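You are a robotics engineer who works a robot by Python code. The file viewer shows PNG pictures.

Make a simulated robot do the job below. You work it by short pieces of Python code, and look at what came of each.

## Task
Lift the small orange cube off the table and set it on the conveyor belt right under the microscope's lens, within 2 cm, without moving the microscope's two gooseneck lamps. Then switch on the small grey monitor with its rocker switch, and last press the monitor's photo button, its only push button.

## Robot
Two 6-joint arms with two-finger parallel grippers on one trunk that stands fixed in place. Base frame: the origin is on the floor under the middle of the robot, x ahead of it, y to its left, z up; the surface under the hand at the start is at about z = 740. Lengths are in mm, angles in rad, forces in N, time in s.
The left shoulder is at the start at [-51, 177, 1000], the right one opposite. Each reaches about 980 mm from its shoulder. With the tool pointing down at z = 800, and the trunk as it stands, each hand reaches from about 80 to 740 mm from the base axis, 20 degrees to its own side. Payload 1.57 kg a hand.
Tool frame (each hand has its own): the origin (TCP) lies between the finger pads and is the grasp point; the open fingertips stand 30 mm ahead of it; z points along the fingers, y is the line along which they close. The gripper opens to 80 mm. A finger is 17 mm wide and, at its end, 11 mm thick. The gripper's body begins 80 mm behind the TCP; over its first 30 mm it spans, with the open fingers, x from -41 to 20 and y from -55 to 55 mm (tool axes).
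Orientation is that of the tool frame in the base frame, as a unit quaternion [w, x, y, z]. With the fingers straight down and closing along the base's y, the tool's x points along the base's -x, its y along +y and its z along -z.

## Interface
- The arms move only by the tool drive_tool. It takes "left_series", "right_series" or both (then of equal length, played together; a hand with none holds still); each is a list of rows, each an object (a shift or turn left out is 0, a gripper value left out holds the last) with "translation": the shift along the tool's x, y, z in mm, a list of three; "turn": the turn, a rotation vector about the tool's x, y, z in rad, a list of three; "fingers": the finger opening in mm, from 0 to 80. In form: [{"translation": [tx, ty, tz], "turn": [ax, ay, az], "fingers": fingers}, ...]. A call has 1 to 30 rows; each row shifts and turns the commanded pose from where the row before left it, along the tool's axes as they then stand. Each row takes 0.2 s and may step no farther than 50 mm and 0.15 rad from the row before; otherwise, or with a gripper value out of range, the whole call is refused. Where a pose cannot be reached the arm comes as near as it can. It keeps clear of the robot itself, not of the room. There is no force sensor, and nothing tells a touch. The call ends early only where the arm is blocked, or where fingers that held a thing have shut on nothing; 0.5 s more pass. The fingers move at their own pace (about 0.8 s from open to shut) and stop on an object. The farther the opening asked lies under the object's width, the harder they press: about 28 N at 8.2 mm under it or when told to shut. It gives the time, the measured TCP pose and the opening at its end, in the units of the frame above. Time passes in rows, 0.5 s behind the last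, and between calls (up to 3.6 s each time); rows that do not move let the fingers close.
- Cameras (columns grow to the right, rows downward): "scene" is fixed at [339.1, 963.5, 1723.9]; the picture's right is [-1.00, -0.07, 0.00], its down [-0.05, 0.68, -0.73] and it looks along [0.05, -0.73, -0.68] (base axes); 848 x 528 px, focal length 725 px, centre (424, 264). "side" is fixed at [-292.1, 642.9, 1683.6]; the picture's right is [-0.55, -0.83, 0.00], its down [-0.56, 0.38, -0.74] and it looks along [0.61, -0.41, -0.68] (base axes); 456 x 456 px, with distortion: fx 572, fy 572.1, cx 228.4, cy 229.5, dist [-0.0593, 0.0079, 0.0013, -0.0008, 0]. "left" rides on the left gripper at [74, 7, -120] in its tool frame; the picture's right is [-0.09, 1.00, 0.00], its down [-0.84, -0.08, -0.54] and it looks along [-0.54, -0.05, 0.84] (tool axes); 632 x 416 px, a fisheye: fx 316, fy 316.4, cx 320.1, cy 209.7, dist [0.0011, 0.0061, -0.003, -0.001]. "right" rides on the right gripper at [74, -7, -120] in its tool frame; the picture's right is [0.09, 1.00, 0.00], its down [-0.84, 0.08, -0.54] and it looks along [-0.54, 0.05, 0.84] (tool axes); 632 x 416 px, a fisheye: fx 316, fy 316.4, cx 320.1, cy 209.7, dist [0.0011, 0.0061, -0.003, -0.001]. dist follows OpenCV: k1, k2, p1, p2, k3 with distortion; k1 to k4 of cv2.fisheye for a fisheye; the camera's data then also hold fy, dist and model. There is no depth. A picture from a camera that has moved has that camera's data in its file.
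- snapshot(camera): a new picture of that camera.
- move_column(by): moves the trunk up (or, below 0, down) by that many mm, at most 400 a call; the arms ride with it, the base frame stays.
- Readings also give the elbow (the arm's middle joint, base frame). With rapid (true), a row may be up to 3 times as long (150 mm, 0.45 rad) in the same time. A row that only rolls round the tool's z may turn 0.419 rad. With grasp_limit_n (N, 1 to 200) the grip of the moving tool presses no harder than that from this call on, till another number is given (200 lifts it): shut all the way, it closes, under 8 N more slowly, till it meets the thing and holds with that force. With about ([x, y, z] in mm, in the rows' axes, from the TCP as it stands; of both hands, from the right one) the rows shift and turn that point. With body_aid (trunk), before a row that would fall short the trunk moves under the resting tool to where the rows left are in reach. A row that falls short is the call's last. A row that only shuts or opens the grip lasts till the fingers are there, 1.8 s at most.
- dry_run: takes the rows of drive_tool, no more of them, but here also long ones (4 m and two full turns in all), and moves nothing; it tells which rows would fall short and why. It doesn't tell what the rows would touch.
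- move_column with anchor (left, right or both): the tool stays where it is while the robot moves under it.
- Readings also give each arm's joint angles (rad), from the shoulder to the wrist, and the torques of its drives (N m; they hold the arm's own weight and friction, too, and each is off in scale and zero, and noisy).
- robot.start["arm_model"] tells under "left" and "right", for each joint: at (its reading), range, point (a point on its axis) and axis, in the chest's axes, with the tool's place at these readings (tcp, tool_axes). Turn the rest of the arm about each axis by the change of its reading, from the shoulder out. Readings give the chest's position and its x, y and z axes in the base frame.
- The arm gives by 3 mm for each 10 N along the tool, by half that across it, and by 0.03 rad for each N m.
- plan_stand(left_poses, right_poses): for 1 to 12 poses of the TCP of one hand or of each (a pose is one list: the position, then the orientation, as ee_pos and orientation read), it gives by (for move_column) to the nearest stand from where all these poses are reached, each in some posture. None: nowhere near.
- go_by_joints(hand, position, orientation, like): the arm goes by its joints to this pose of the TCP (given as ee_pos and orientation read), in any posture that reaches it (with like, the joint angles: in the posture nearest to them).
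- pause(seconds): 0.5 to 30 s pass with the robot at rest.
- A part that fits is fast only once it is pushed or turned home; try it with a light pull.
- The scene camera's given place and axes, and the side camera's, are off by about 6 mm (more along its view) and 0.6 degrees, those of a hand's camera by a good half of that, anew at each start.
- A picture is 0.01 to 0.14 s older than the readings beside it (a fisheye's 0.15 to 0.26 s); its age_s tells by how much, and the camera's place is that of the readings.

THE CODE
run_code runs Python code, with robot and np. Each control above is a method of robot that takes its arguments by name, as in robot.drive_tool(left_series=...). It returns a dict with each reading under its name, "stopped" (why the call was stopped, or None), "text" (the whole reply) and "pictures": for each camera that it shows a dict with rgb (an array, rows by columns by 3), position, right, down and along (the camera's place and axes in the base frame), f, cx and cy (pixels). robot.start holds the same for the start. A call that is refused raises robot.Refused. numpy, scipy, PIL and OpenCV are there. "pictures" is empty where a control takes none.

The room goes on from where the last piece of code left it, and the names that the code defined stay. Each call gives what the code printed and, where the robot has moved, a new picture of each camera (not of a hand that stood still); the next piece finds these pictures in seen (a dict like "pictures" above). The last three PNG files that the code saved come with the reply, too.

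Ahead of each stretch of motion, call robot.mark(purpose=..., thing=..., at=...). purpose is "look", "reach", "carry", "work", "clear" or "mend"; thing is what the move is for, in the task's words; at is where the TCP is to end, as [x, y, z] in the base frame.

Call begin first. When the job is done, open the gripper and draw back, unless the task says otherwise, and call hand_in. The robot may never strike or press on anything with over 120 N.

Request:
begin()

```text
The code runs in /workdir/runs/start0.
t: 0.0
left_ee_pos: [364.2, 344.2, 1098.7]
left_orientation: [0.0, 0.0, 1.0, 0.0]
left_finger_gap: 80.0
left_joint angles: [0.428, -0.03, 0.0, 1.48, 0.056, 1.447, -0.431]
left_joint torques: [0.19, -12.98, 0.41, -7.58, 0.01, 0.16, 0.06]
left_elbow: [-13.0, 169.9, 1340.2]
right_ee_pos: [431.7, -94.6, 1076.5]
right_orientation: [0.0, 0.0, 1.0, 0.001]
right_finger_gap: 80.1
right_joint angles: [-0.185, 0.086, 0.0, 1.515, -0.024, 1.436, 0.187]
right_joint torques: [0.19, -14.27, 0.22, -14.9, 0.11, 0.08, 0.07]
right_elbow: [23.8, -171.0, 1336.1]
trunk travel left (down, up): [-282.0, 46.0]
chest position: [-79.8, -0.6, 1004.5]
chest axes: [[0.9908, -0.0002, -0.1357], [0.0002, 1.0, 0.0], [0.1357, 0.0, 0.9908]]
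at 0 s; pictures: scene, right, left, side
```

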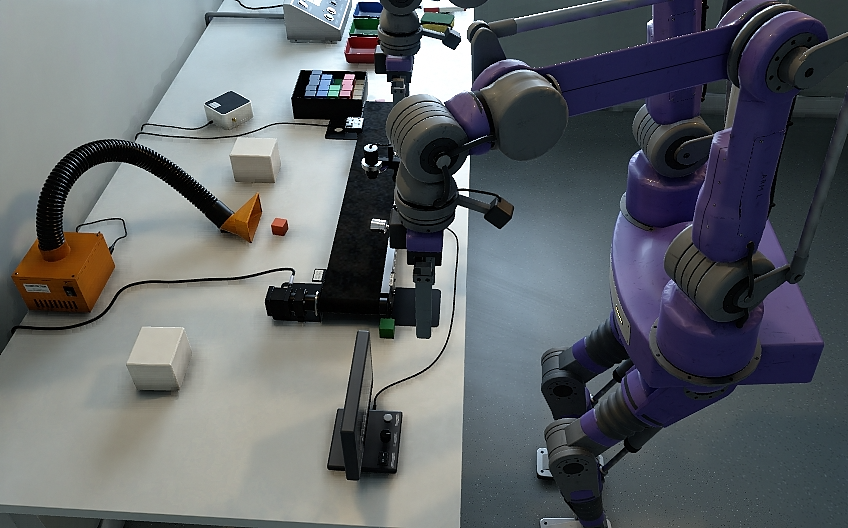

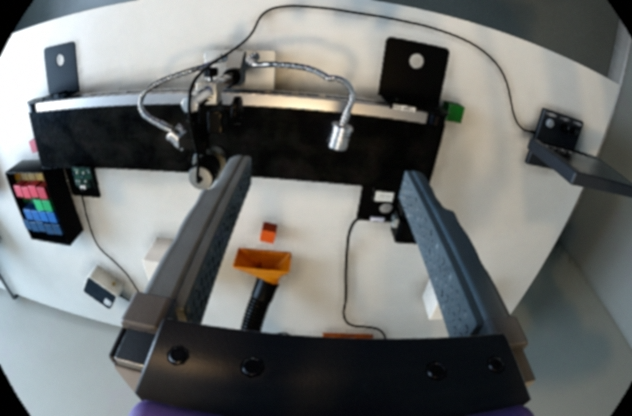

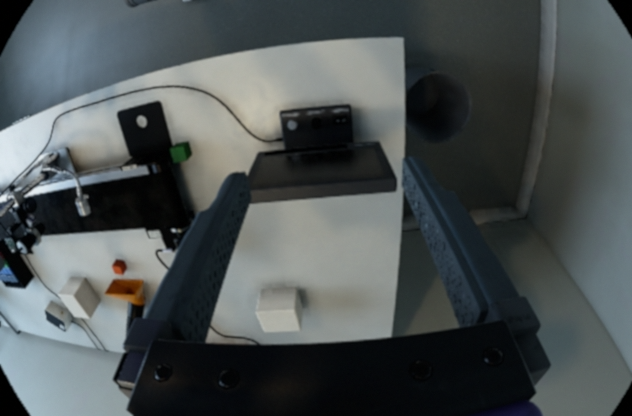

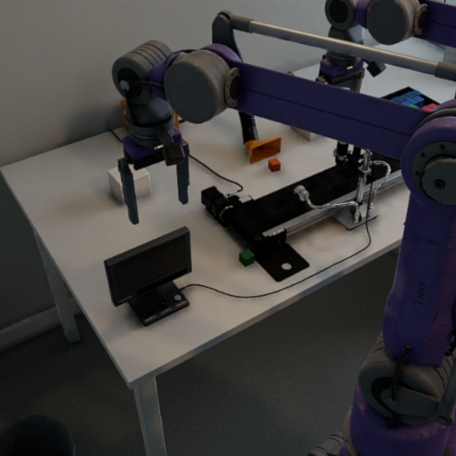

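```python
import cv2, json
from PIL import Image
S=robot.start
print(S.keys())
for k,v in S['pictures'].items():
    print(k,{a:(b if a!='rgb' else b.shape) for a,b in v.items()})
print(S['arm_model'])
def crop(p,x0,y0,x1,y1,s,name,gain=1.0,gam=1.0):
    im=p['rgb'][y0:y1,x0:x1].astype(np.float32)/255
    im=np.clip((im*gain)**gam,0,1)*255
    im=cv2.resize(im.astype(np.uint8),None,fx=s,fy=s,interpolation=cv2.INTER_CUBIC)
    Image.fromarray(im).save(name)
P=S['pictures']
crop(P['scene'],200,80,480,360,4,'a.png',1,0.7)
crop(P['side'],230,110,420,290,6,'b.png',1.3,0.7)
crop(P['right'],110,20,390,290,4,'c.png',1,0.7)
```

```text
dict_keys(['stopped', 'text', 't', 'left_ee_pos', 'left_orientation', 'left_finger_gap', 'left_joint angles', 'left_joint torques', 'left_elbow', 'right_ee_pos', 'right_orientation', 'right_finger_gap', 'right_joint angles', 'right_joint torques', 'right_elbow', 'trunk travel left (down, up)', 'chest position', 'chest axes', 'pictures', 'arm_model'])
scene {'position': array([ 339.1,  963.5, 1723.9]), 'right': array([-0.9978, -0.066 ,  0.    ]), 'down': array([-0.0451,  0.682 , -0.7299]), 'along': array([ 0.0482, -0.7283, -0.6835]), 'f': 725.3, 'cx': 424.0, 'cy': 264.0, 'age_s': 0.062, 'rgb': (528, 848, 3)}
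right {'position': array([ 357.6, -100.5, 1197.8]), 'right': array([-9.060e-02,  9.959e-01, -3.000e-04]), 'down': array([0.8374, 0.0764, 0.5413]), 'along': array([ 0.5391,  0.0488, -0.8408]), 'f': 316.0, 'cx': 320.1, 'cy': 209.7, 'fy': 316.4, 'dist': array([ 0.0011,  0.0061, -0.003 , -0.001 ]), 'model': 'fisheye', 'age_s': 0.19, 'rgb': (416, 632, 3)}
left {'position': array([ 290.5,  351.6, 1219.2]), 'right': array([ 9.190e-02,  9.957e-01, -8.000e-04]), 'down': array([ 0.8362, -0.0768,  0.5431]), 'along': array([ 0.5407, -0.0506, -0.8397]), 'f': 316.0, 'cx': 320.1, 'cy': 209.7, 'fy': 316.4, 'dist': array([ 0.0011,  0.0061, -0.003 , -0.001 ]), 'model': 'fisheye', 'age_s': 0.187, 'rgb': (416, 632, 3)}
side {'position': array([-292.1,  642.9, 1683.6]), 'right': array([-0.5543, -0.8323,  0.    ]), 'down': array([-0.5635,  0.3752, -0.736 ]), 'along': array([ 0.6126, -0.408 , -0.677 ]), 'f': 572.0, 'cx': 228.4, 'cy': 229.5, 'fy': 572.1, 'dist': array([-0.0593,  0.0079,  0.0013, -0.0008,  0.    ]), 'model': 'radial', 'age_s': 0.109, 'rgb': (456, 456, 3)}
{'left': {'at': [0.42761, -0.02897, 0.0, 1.47934, 0.05655, 1.44688, -0.43127], 'range': [[-2.25147, 2.25147], [-0.90757, 1.46608], [0.0, 0.0], [0.48869, 2.9147], [-2.86234, 2.86234], [-2.00713, 2.00713], [-3.00197, 3.00197]], 'point': [[30.0, 176.6, -161.9], [30.0, 176.6, 0.0], [27.3, 175.3, 102.9], [21.0, 172.4, 343.1], [308.0, 303.3, 372.0], [399.0, 344.7, 372.0], [407.9, 344.7, 307.6]], 'axis': [[0.0, 0.0, 1.0], [0.0, 0.0, 0.0], [0.0, 0.0, 0.0], [0.0, 0.0, 0.0], [-0.91, -0.4147, 0.0], [-0.414, 0.9085, -0.0566], [-0.1358, -0.0002, 0.9907]], 'slides': [False, False, False, False, False, False, False], 'tcp': [428.9, 344.8, 154.1], 'tool_axes': [[-0.9907, 0.0001, -0.1358], [0.0001, 1.0, 0.0002], [0.1358, 0.0002, -0.9907]]}, 'right':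 {'at': [-0.18535, 0.0857, 0.0, 1.51529, -0.02513, 1.43693, 0.18727], 'range': [[-2.25147, 2.25147], [-0.90757, 1.46608], [0.0, 0.0], [0.48869, 2.9147], [-2.86234, 2.86234], [-2.00713, 2.00713], [-3.00197, 3.00197]], 'point': [[30.0, -176.6, -161.9], [30.0, -176.6, 0.0], [38.7, -174.9, 102.6], [58.9, -171.1, 341.9], [369.8, -112.9, 359.5], [468.1, -94.4, 359.5], [476.9, -94.4, 295.1]], 'axis': [[0.0, 0.0, -1.0], [0.0, 0.0, 0.0], [0.0, 0.0, 0.0], [0.0, 0.0, 0.0], [0.9829, 0.1843, 0.0], [-0.1842, 0.9826, -0.0252], [0.1357, 0.0, -0.9908]], 'slides': [False, False, False, False, False, False, False], 'tcp': [497.9, -94.4, 141.5], 'tool_axes': [[-0.9908, 0.0003, -0.1357], [0.0003, 1.0, 0.0001], [0.1357, 0.0, -0.9908]]}}
at 0 s; pictures: a.png, b.png, c.png
```

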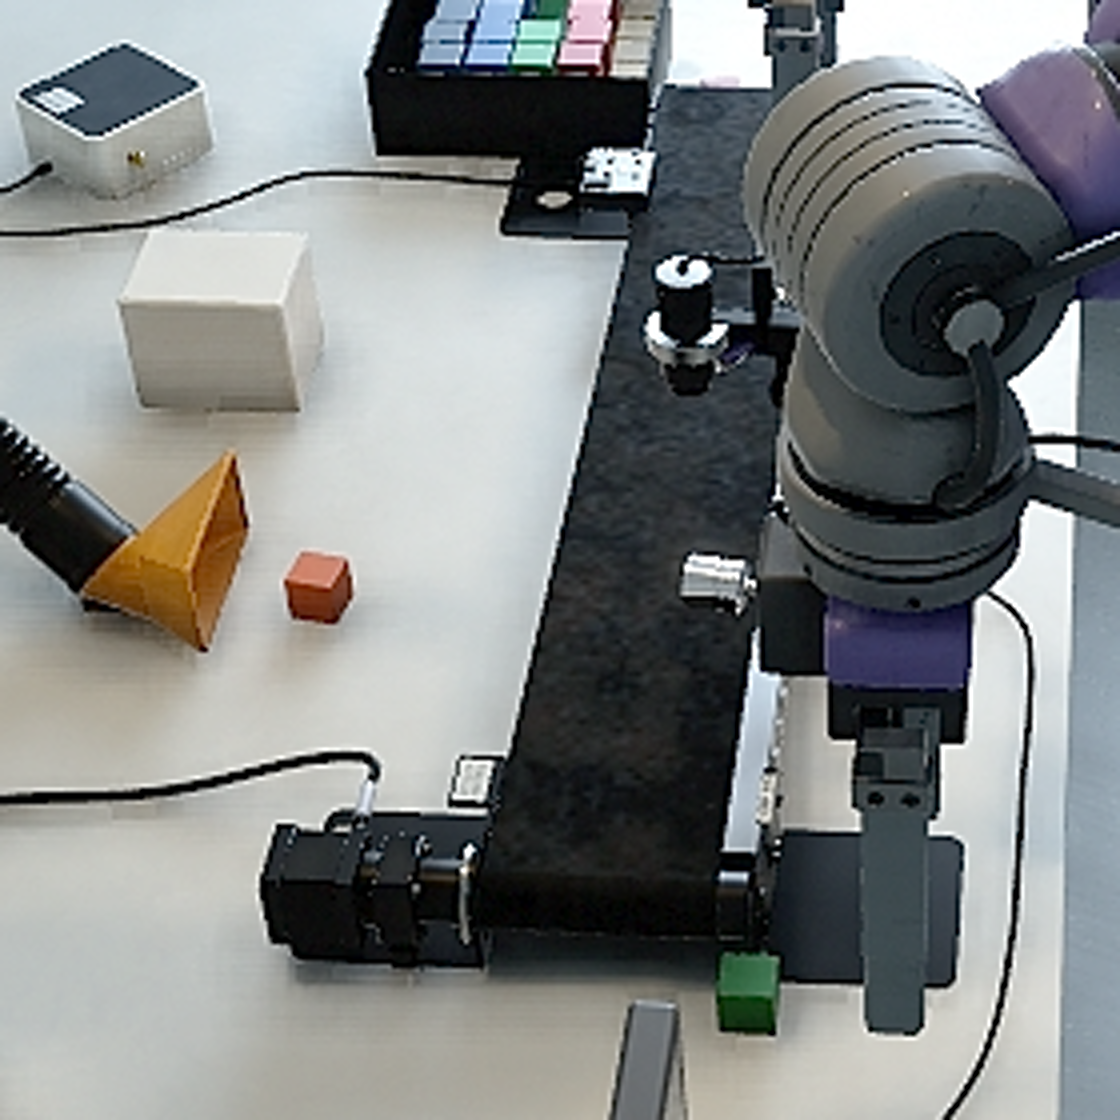

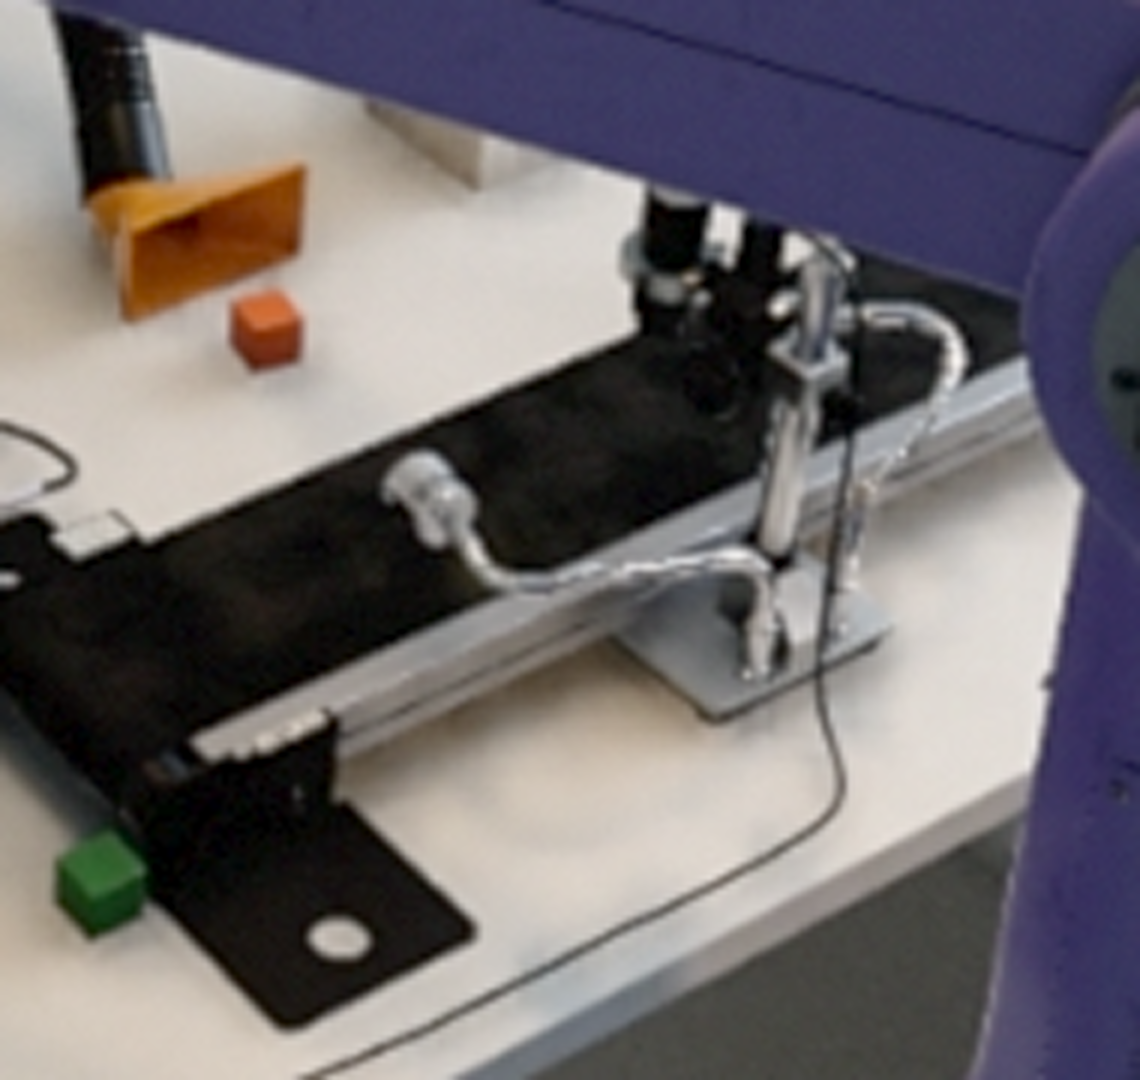

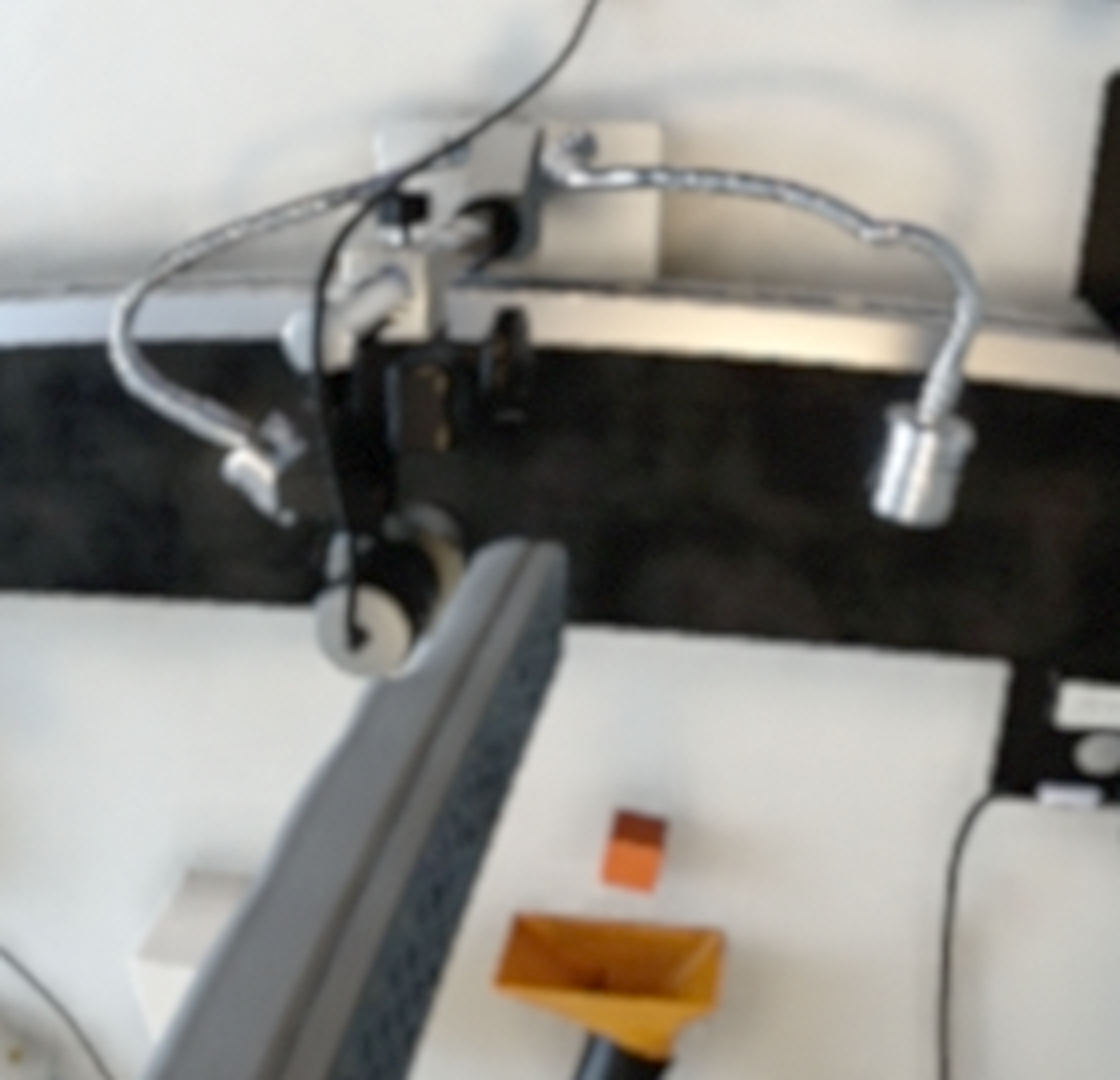

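```python
from scipy.spatial.transform import Rotation as Rot
def ray(p,u,v):
    K=np.array([[p['f'],0,p['cx']],[0,p.get('fy',p['f']),p['cy']],[0,0,1]])
    pt=np.array([[[u,v]]],float)
    m=p.get('model')
    if m=='fisheye': x,y=cv2.fisheye.undistortPoints(pt,K,np.array(p['dist']))[0,0]
    elif m=='radial': x,y=cv2.undistortPoints(pt,K,np.array(p['dist']))[0,0]
    else: x,y=(u-p['cx'])/p['f'],(v-p['cy'])/p['f']
    d=x*np.array(p['right'])+y*np.array(p['down'])+np.array(p['along'])
    return np.array(p['position'],float),d/np.linalg.norm(d)
def proj(p,X):
    X=np.atleast_2d(np.array(X,float))-p['position']
    c=np.stack([X@p['right'],X@p['down'],X@p['along']],1)
    K=np.array([[p['f'],0,p['cx']],[0,p.get('fy',p['f']),p['cy']],[0,0,1]])
    m=p.get('model')
    if m=='fisheye':
        r=np.hypot(c[:,0],c[:,1]);th=np.arctan2(r,c[:,2]);k=p['dist']
        td=th*(1+k[0]*th**2+k[1]*th**4+k[2]*th**6+k[3]*th**8)
        return np.stack([K[0,0]*td*c[:,0]/r+K[0,2],K[1,1]*td*c[:,1]/r+K[1,2]],1)
    d=np.array(p['dist']) if m=='radial' else np.zeros(5)
    return cv2.projectPoints(c,np.zeros(3),np.zeros(3),K,d)[0][:,0]
def onz(p,u,v,z):
    o,d=ray(p,u,v);return o+d*(z-o[2])/d[2]
def tri(*obs):
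    A=np.zeros((3,3));b=np.zeros(3);rs=[]
    for p,u,v in obs:
        o,d=ray(p,u,v);M=np.eye(3)-np.outer(d,d);A+=M;b+=M@o;rs.append((o,M))
    X=np.linalg.solve(A,b)
    return X.round(1),[round(float(np.linalg.norm(M@(X-o))),1) for o,M in rs]
np.set_printoptions(precision=3,suppress=True)
sc,sd,rc,lc=P['scene'],P['side'],P['right'],P['left']
A=lambda x,y:(sc,200+(x+.5)/4-.5,80+(y+.5)/4-.5)
B=lambda x,y:(sd,230+(x+.5)/6-.5,110+(y+.5)/6-.5)
C=lambda x,y:(rc,110+(x+.5)/4-.5,20+(y+.5)/4-.5)
print('cube top',tri(A(319,570),B(265,307),C(632,867),(lc,118,268)))
print('green top',tri(A(750,973),B(102,860),(rc,455,114),(lc,178,154)))
print('scope top',tri(A(684,271),C(364,630)))
print('lamp L head',tri(A(712,578),B(425,490),C(918,470),(lc,83,207)))
print('hood corners',tri(A(231,453),B(305,165),C(497,985)),tri(A(192,573),B(128,232),C(716,1007)),tri(A(203,650),B(130,320),C(724,935)),tri(A(247,525),B(300,250),C(515,915)))
crop(lc,0,90,220,330,5,'a.png',1.3,0.7)
crop(lc,240,85,410,215,7,'b.png',1.5,0.6)
crop(sc,310,320,430,490,7,'c.png',1.2,0.7)
```

```text
cube top (array([ 706.8, -166.8,  761.1]), [6.8, 4.3, 6.0, 1.6])
green top (array([452.6, 102.7, 768.6]), [8.9, 4.8, 4.9, 1.6])
scope top (array([ 515.8, -214.3,  918.6]), [7.1, 7.1])
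lamp L head (array([485. , -71.1, 849.4]), [9.6, 5.2, 6.7, 2.8])
hood corners (array([ 764.1, -229.2,  784.8]), [6.9, 6.6, 7.1]) (array([ 759.2, -125.3,  790. ]), [6.1, 5.1, 5.3]) (array([ 760.9, -126.5,  738.5]), [7.2, 7.3, 6.4]) (array([ 763.3, -230. ,  735.9]), [6.8, 6.0, 7.0])
at 0 s; pictures: a.png, b.png, c.png
```

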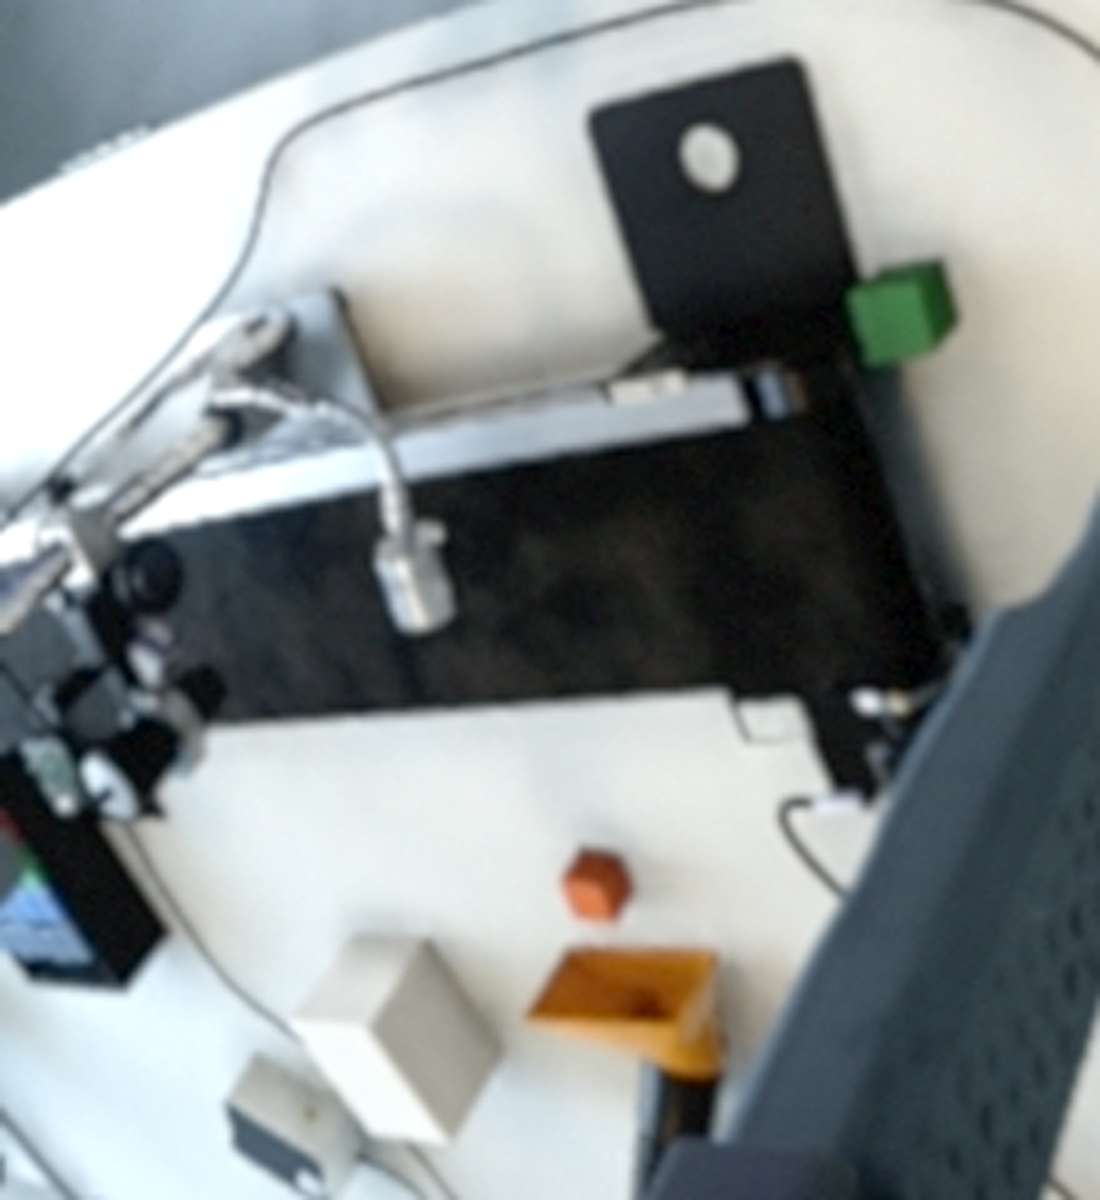

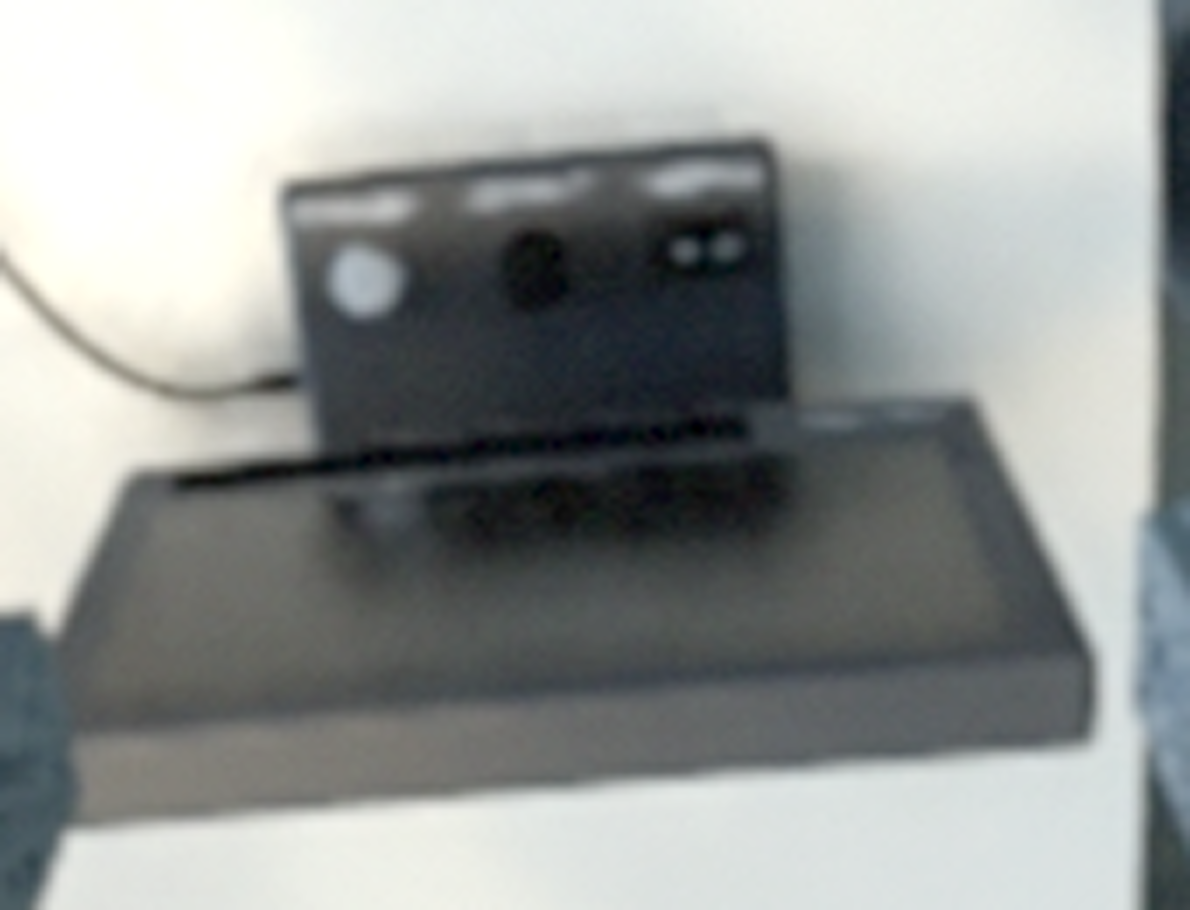

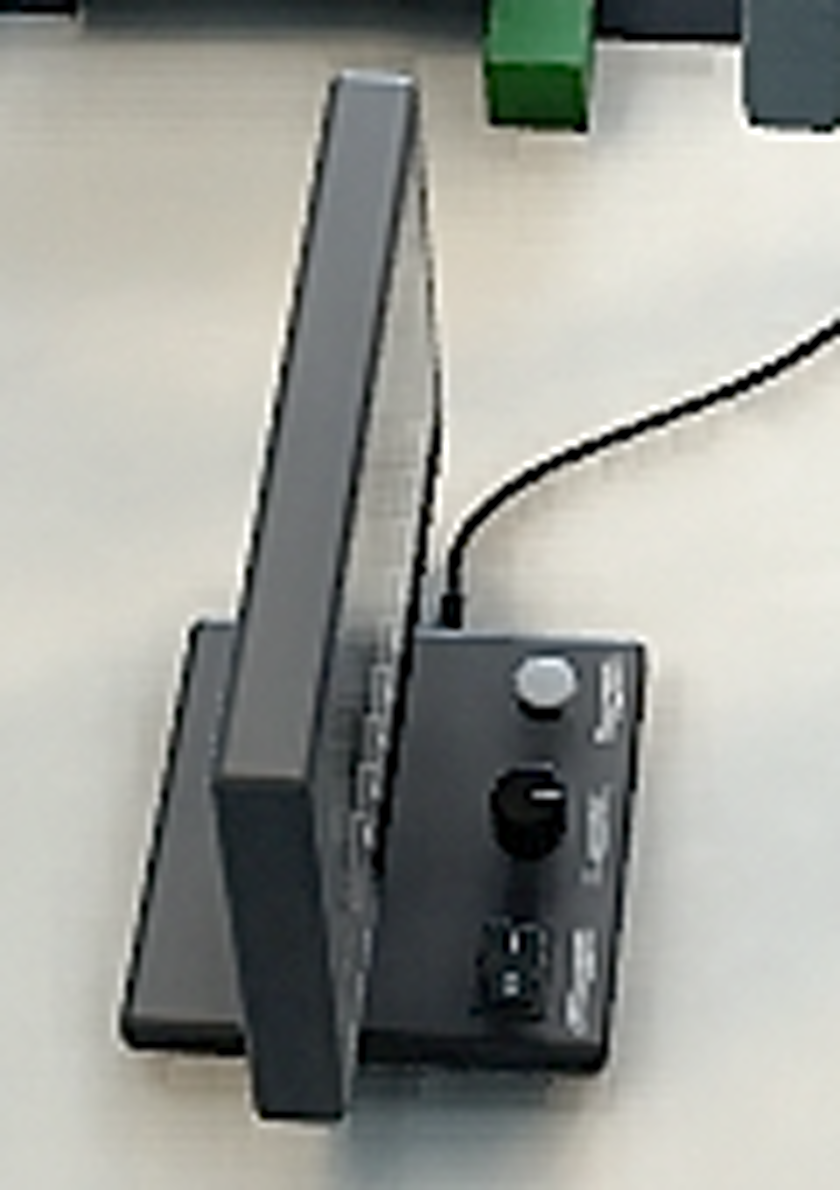

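```python
crop(sd,90,140,310,340,5,'a.png',1.4,0.7)
crop(rc,340,20,632,260,4,'b.png',1,0.7)
crop(rc,0,30,260,310,4,'c.png',1,0.6)
```

```text
at 0 s; pictures: a.png, b.png, c.png
```

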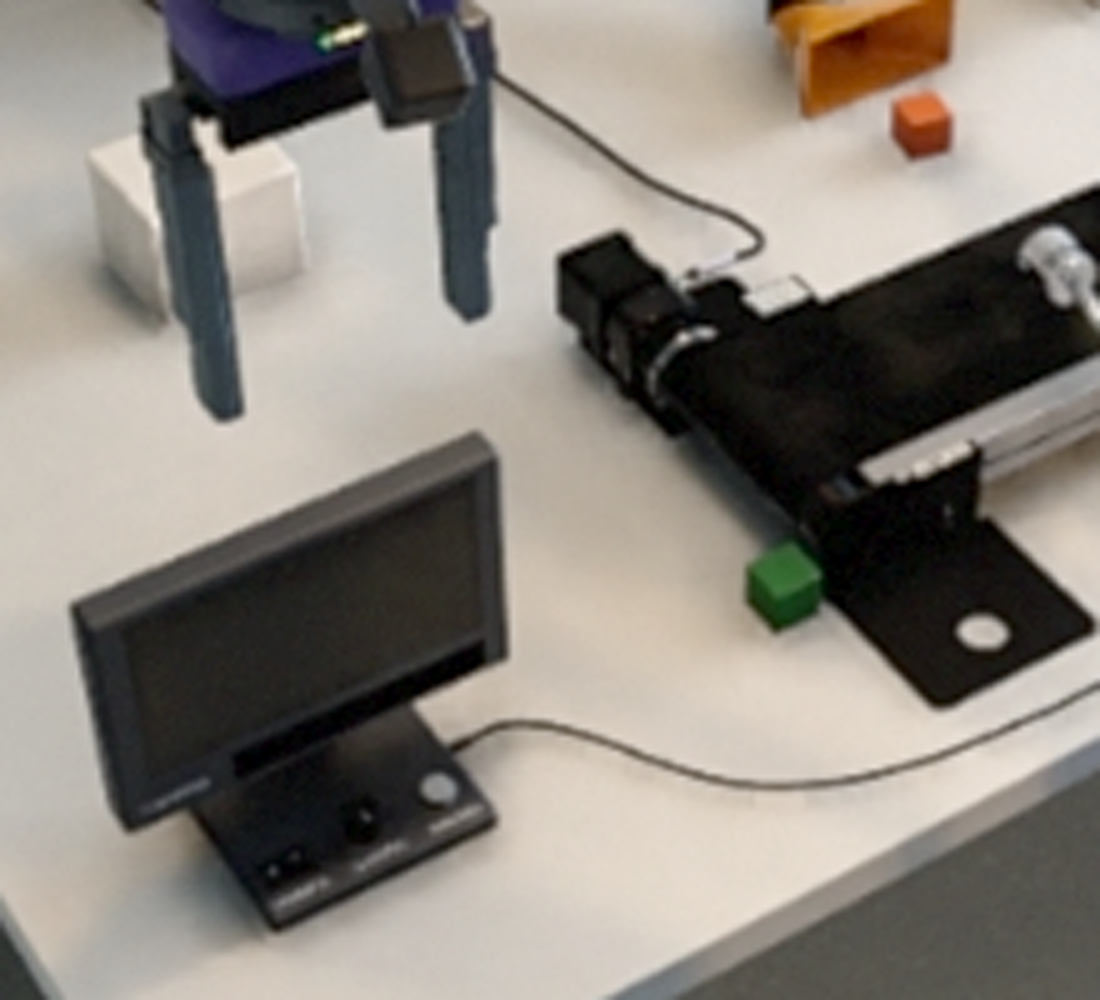

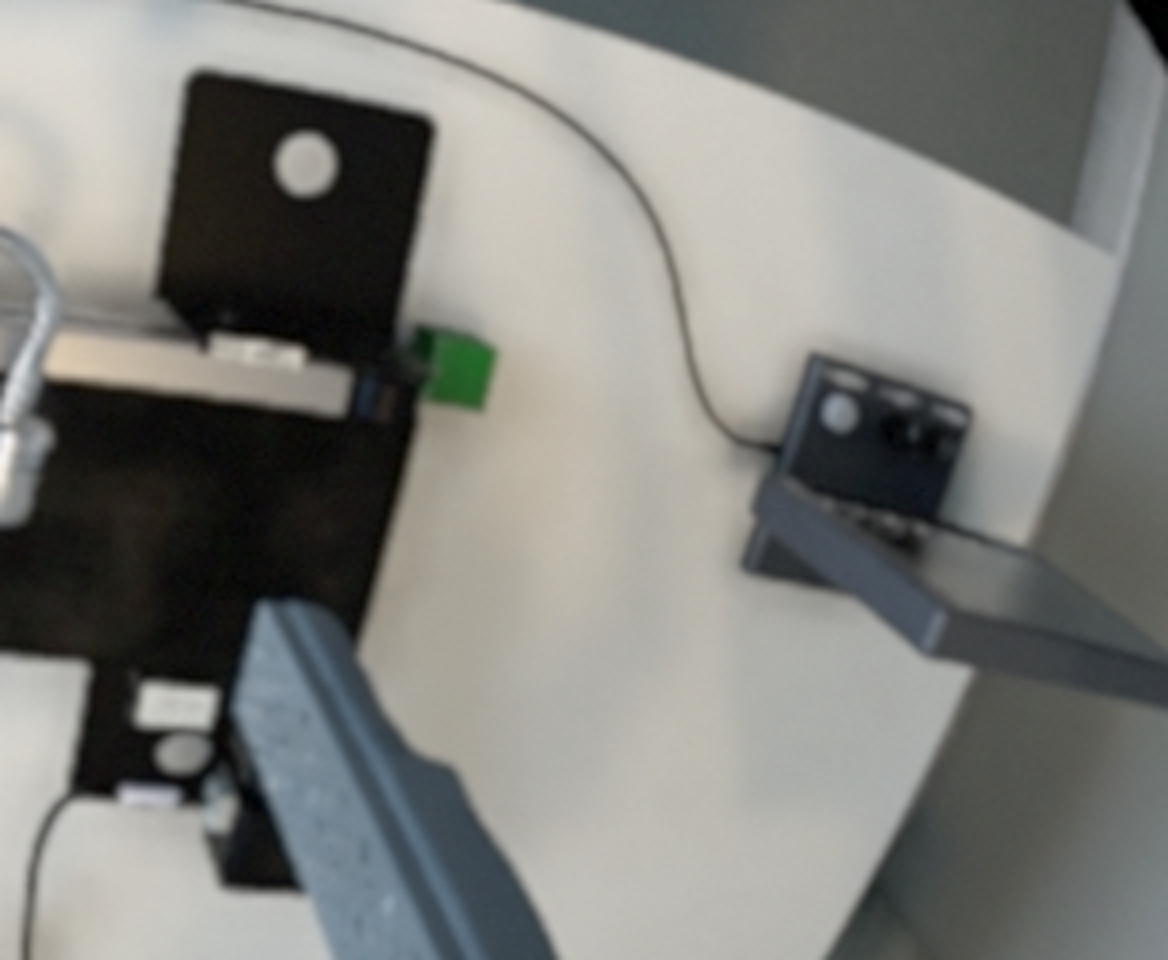

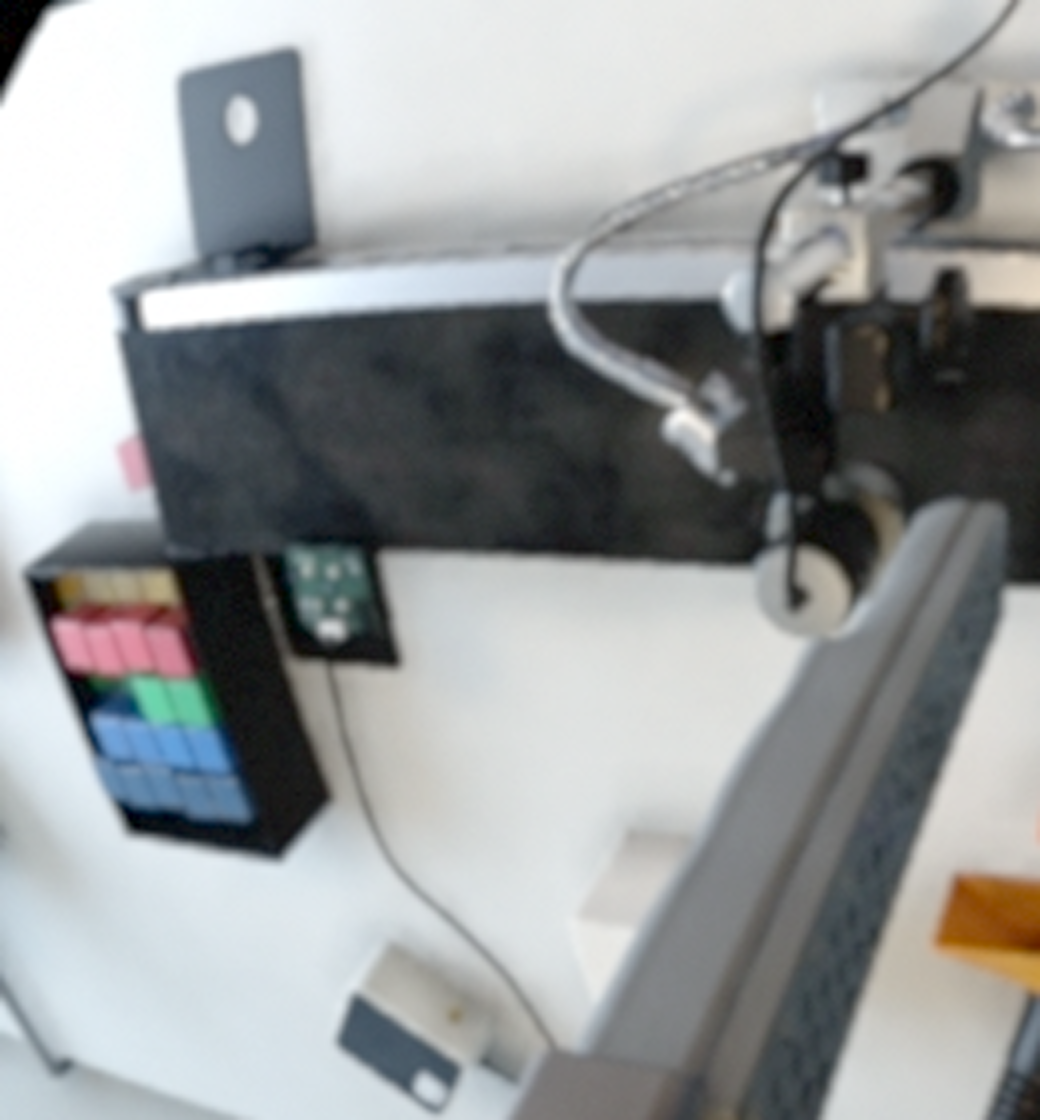

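```python
from scipy.optimize import least_squares
def mk(n,x0,y0,s): return lambda x,y:(n,x0+(x+.5)/s-.5,y0+(y+.5)/s-.5)
A=mk('sc',200,80,4);B=mk('sd',230,110,6);C=mk('r0',110,20,4)
D=mk('l0',0,90,5);E=mk('l0',240,85,7);F=mk('sc',310,320,7)
G=mk('sd',90,140,5);H=mk('r0',340,20,4);I=mk('r0',0,30,4)
pics={'sc':(sc,'sc'),'sd':(sd,'sd'),'r0':(rc,'r'),'l0':(lc,'l')}
pts={
'cube':[A(319,570),B(265,307),C(632,867)],
'green':[A(750,973),B(102,860),H(462,375),D(887,320)],
'hole':[B(339,936),H(305,164),D(710,158)],
'hoodTR':[A(231,453),B(305,165),C(497,985),D(527,1018)],
'hoodTL':[A(192,573),B(128,232),C(716,1007),D(683,1022)],
'hoodBL':[A(203,650),B(130,320),C(724,935),D(716,955)],
'hoodBR':[A(247,525),B(300,250),C(515,915),D(570,950)],
'button':[F(546,680),E(364,283),G(438,788),H(841,413)],
'baseFR':[F(645,645),E(283,187),G(495,815),H(820,357)],
'baseFL':[F(607,1042),E(772,143),G(275,918),H(971,410)],
'monTLf':[F(305,780),E(1090,655),G(90,625)],
'monTLb':[F(217,778),E(1088,740),G(72,602)],
'monTRf':[F(415,77),G(497,455),H(945,612)],
'monTRb':[F(335,75),G(478,432),H(927,652)],
'rockI':[F(514,944),E(686,251),G(297,857)],
'rockO':[F(511,985),E(727,246),G(272,870)],
'scopetop':[A(684,271),C(364,630),D(108,790)],
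'label':[A(474,780),B(92,535),H(177,705),D(772,720)],
'plateFar':[A(502,233),I(399,664)],
'gold':[A(136,159),I(455,1015),D(310,1112)],
'mbaseL':[B(712,716),C(661,124),D(335,290)],
'railend_in':[A(727,850),B(190,742),H(347,416),D(748,422)],
}
def corr(p,c):
    q=dict(p);R0=np.stack([p['right'],p['down'],p['along']],1)
    R1=R0@Rot.from_rotvec(c[3:6]).as_matrix()
    q['position']=p['position']+R0@c[:3];q['right'],q['down'],q['along']=R1.T
    return q
cams=['sc','sd','r','l']
sig={'sc':[4,4,8,.007,.007,.007],'sd':[4,4,8,.007,.007,.007],'r':[2,2,3,.004,.004,.004],'l':[2,2,3,.004,.004,.004]}
known={} # name:(xyz,sigma)
known['hole']=(np.array([0,0,741.]),np.array([1e4,1e4,4]))
def BA(verbose=True):
    global CC,X
    names=list(pts)
    X0=np.array([tri(*[(pics[n][0],u,v) for n,u,v in pts[k]])[0] if len(pts[k])>1 else known[k][0] for k in names])
    def res(x,det=False):
        cc={c:x[6*i:6*i+6] for i,c in enumerate(cams)}
        Xs=x[24:].reshape(-1,3);r=[];d={}
        pp={n:corr(p,cc[c]) for n,(p,c) in pics.items()}
        pr={n:proj(pp[n],Xs) for n in pp}
        for j,k in enumerate(names):
            d[k]=[]
            for n,u,v in pts[k]:
                e=pr[n][j]-[u,v];r+=list(e/0.6);d[k].append((n,round(float(np.linalg.norm(e)),1)))
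            if k in known: r+=list((Xs[j]-known[k][0])/known[k][1])
        for c in cams: r+=list(cc[c]/sig[c])
        return (cc,Xs,d) if det else np.array(r)
    s=least_squares(res,np.r_[np.zeros(24),X0.ravel()],loss='soft_l1',f_scale=2,x_scale=np.r_[np.tile([1,1,1,.002,.002,.002],4),np.ones(X0.size)])
    CC,Xs,d=res(s.x,True);X=dict(zip(names,Xs))
    if verbose:
        for c in cams: print(c,CC[c][:3],CC[c][3:]*1000)
        for k in names: print(k,X[k].round(1),d[k])
BA()
def cp(n): return corr(pics[n][0],CC[pics[n][1]])
def T(*o): return tri(*[(cp(n),u,v) for n,u,v in o])
def Z(o,z): return onz(cp(o[0]),o[1],o[2],z).round(1)
print('finger',T(A(893,1030),G(222,408)))
print(proj(cp('sd'),[[364.2,344.2+45.5,1068.7],[364.2,344.2-45.5,1068.7]]),G(222,408),G(467,308))
print(proj(cp('sc'),[[364.2,344.2+51,1068.7]]),A(893,1033))
```

```text
sc [ 5.971  0.984 -4.487] [-0.563  6.134  4.23 ]
sd [-1.543 -1.526 -1.053] [-1.234 -1.431 -2.692]
r [-0.482  0.249  1.129] [-1.828  0.579 -3.567]
l [-0.022 -0.157  1.985] [ 2.661 -1.049  6.21 ]
cube [ 696.5 -160.2  769.7] [('sc', 0.4), ('sd', 0.7), ('r0', 0.3)]
green [448.  104.1 770. ] [('sc', 0.4), ('sd', 0.2), ('r0', 0.4), ('l0', 0.8)]
hole [386.1  37.7 744.2] [('sd', 0.2), ('r0', 0.2), ('l0', 0.2)]
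hoodTR [ 749.9 -219.3  796.3] [('sc', 0.4), ('sd', 0.2), ('r0', 0.4), ('l0', 0.2)]
hoodTL [ 748.6 -119.7  797. ] [('sc', 0.7), ('sd', 0.4), ('r0', 0.4), ('l0', 1.1)]
hoodBL [ 750.3 -120.6  747.4] [('sc', 0.4), ('sd', 0.5), ('r0', 0.1), ('l0', 0.6)]
hoodBR [ 750.3 -220.7  747. ] [('sc', 0.1), ('sd', 0.3), ('r0', 0.2), ('l0', 0.3)]
button [429.2 296.  760. ] [('sc', 0.1), ('l0', 0.4), ('sd', 0.2), ('r0', 0.4)]
baseFR [408.2 280.5 753.1] [('sc', 0.1), ('l0', 0.2), ('sd', 0.3), ('r0', 0.2)]
baseFL [408.4 384.6 754.7] [('sc', 0.4), ('l0', 0.4), ('sd', 0.3), ('r0', 0.6)]
monTLf [458.4 421.2 904.1] [('sc', 0.2), ('l0', 0.2), ('sd', 0.5)]
monTLb [475.1 421.3 903. ] [('sc', 0.2), ('l0', 0.3), ('sd', 0.2)]
monTRf [457.9 243.  903.6] [('sc', 0.1), ('sd', 0.5), ('r0', 0.3)]
monTRb [474.1 242.9 903.2] [('sc', 0.8), ('sd', 0.5), ('r0', 0.4)]
rockI [429.5 364.5 759.5] [('sc', 0.1), ('l0', 0.3), ('sd', 0.5)]
rockO [429.5 374.1 758.3] [('sc', 0.2), ('l0', 0.2), ('sd', 0.5)]
scopetop [ 504.3 -207.5  928.2] [('sc', 0.3), ('r0', 0.0), ('l0', 0.3)]
label [583.7  15.2 795.1] [('sc', 0.2), ('sd', 0.2), ('r0', 0.0), ('l0', 0.4)]
plateFar [ 660.1 -515.3  741.8] [('sc', 0.0), ('r0', 0.0)]
gold [ 888.1 -543.8  767.3] [('sc', 0.2), ('r0', 0.2), ('l0', 0.3)]
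mbaseL [ 395.4 -160.1  750.4] [('sd', 0.2), ('r0', 0.5), ('l0', 0.6)]
railend_in [464.3  53.7 794.6] [('sc', 1.0), ('sd', 0.7), ('r0', 0.5), ('l0', 0.6)]
finger (array([ 367.7,  391.4, 1066.9]), [1.3, 1.3])
[[135.45  221.919]
 [184.16  201.946]] ('sd', 134.0, 221.2) ('sd', 183.0, 201.2)
[[425.291 337.6  ]] ('sc', 422.875, 337.875)
at 0 s; pictures: none, as the robot has not moved
```

```python
pts['fL']=[A(893,1033)];known['fL']=(np.array([364.2,344.2+51,1068.7]),np.array([1,2,2]))
pts['fL2']=[G(222,408)];known['fL2']=(np.array([364.2,344.2+45.5,1068.7]),np.array([1.5,1.5,1.5]))
pts['fL3']=[G(467,308)];known['fL3']=(np.array([364.2,344.2-45.5,1068.7]),np.array([1.5,1.5,1.5]))
BA()
def avg(cam,n=6):
    ps=[robot.snapshot(camera=cam)['pictures'][cam] for i in range(n)]
    q=dict(ps[0]);q['rgb']=np.mean([p['rgb'].astype(np.float32) for p in ps],0);return q
crop(sc,345,130,405,190,16,'a.png',1.3,0.55)
crop(lc,0,180,70,270,12,'b.png',1.6,0.55)
crop(sd,320,130,400,210,12,'c.png',1.6,0.55)
```

```text
sc [ 8.316  0.689 -3.196] [-0.482  5.944  3.582]
sd [-0.169 -0.928 -0.684] [-1.494 -1.202 -3.441]
r [-0.512 -0.853  0.274] [-0.424  0.487 -4.295]
l [-0.508 -1.336  1.442] [ 4.242 -1.86   5.262]
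cube [ 694.2 -160.4  769.9] [('sc', 0.4), ('sd', 0.6), ('r0', 0.2)]
green [445.8 103.6 770.3] [('sc', 0.4), ('sd', 0.2), ('r0', 0.4), ('l0', 0.8)]
hole [384.   37.1 744.5] [('sd', 0.2), ('r0', 0.2), ('l0', 0.2)]
hoodTR [ 747.6 -219.4  796.4] [('sc', 0.5), ('sd', 0.2), ('r0', 0.4), ('l0', 0.2)]
hoodTL [ 746.3 -119.9  797.1] [('sc', 0.7), ('sd', 0.4), ('r0', 0.4), ('l0', 1.2)]
hoodBL [ 747.9 -120.8  747.5] [('sc', 0.4), ('sd', 0.5), ('r0', 0.1), ('l0', 0.6)]
hoodBR [ 748.  -220.8  747.1] [('sc', 0.1), ('sd', 0.3), ('r0', 0.2), ('l0', 0.3)]
button [426.9 295.2 760.2] [('sc', 0.1), ('l0', 0.4), ('sd', 0.2), ('r0', 0.4)]
baseFR [406.  279.7 753.3] [('sc', 0.1), ('l0', 0.2), ('sd', 0.3), ('r0', 0.2)]
baseFL [406.1 383.7 754.9] [('sc', 0.4), ('l0', 0.4), ('sd', 0.3), ('r0', 0.6)]
monTLf [456.1 420.4 904.3] [('sc', 0.2), ('l0', 0.1), ('sd', 0.4)]
monTLb [472.7 420.5 903.1] [('sc', 0.2), ('l0', 0.3), ('sd', 0.2)]
monTRf [455.7 242.3 903.7] [('sc', 0.1), ('sd', 0.5), ('r0', 0.3)]
monTRb [471.9 242.3 903.3] [('sc', 0.8), ('sd', 0.5), ('r0', 0.4)]
rockI [427.2 363.6 759.7] [('sc', 0.1), ('l0', 0.3), ('sd', 0.5)]
rockO [427.2 373.2 758.5] [('sc', 0.2), ('l0', 0.2), ('sd', 0.5)]
scopetop [ 502.4 -207.6  928.5] [('sc', 0.2), ('r0', 0.0), ('l0', 0.3)]
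label [581.4  14.8 795.2] [('sc', 0.2), ('sd', 0.2), ('r0', 0.0), ('l0', 0.4)]
plateFar [ 658.1 -515.3  742. ] [('sc', 0.0), ('r0', 0.0)]
gold [ 885.9 -543.5  767.5] [('sc', 0.2), ('r0', 0.2), ('l0', 0.3)]
mbaseL [ 393.4 -160.4  750.9] [('sd', 0.2), ('r0', 0.5), ('l0', 0.6)]
railend_in [462.2  53.2 794.8] [('sc', 1.0), ('sd', 0.7), ('r0', 0.5), ('l0', 0.6)]
fL [ 364.6  395.1 1068.8] [('sc', 0.2)]
fL2 [ 364.5  390.1 1068.9] [('sd', 0.1)]
fL3 [ 364.4  298.8 1068.9] [('sd', 0.1)]
at 0 s; pictures: a.png, b.png, c.png
```

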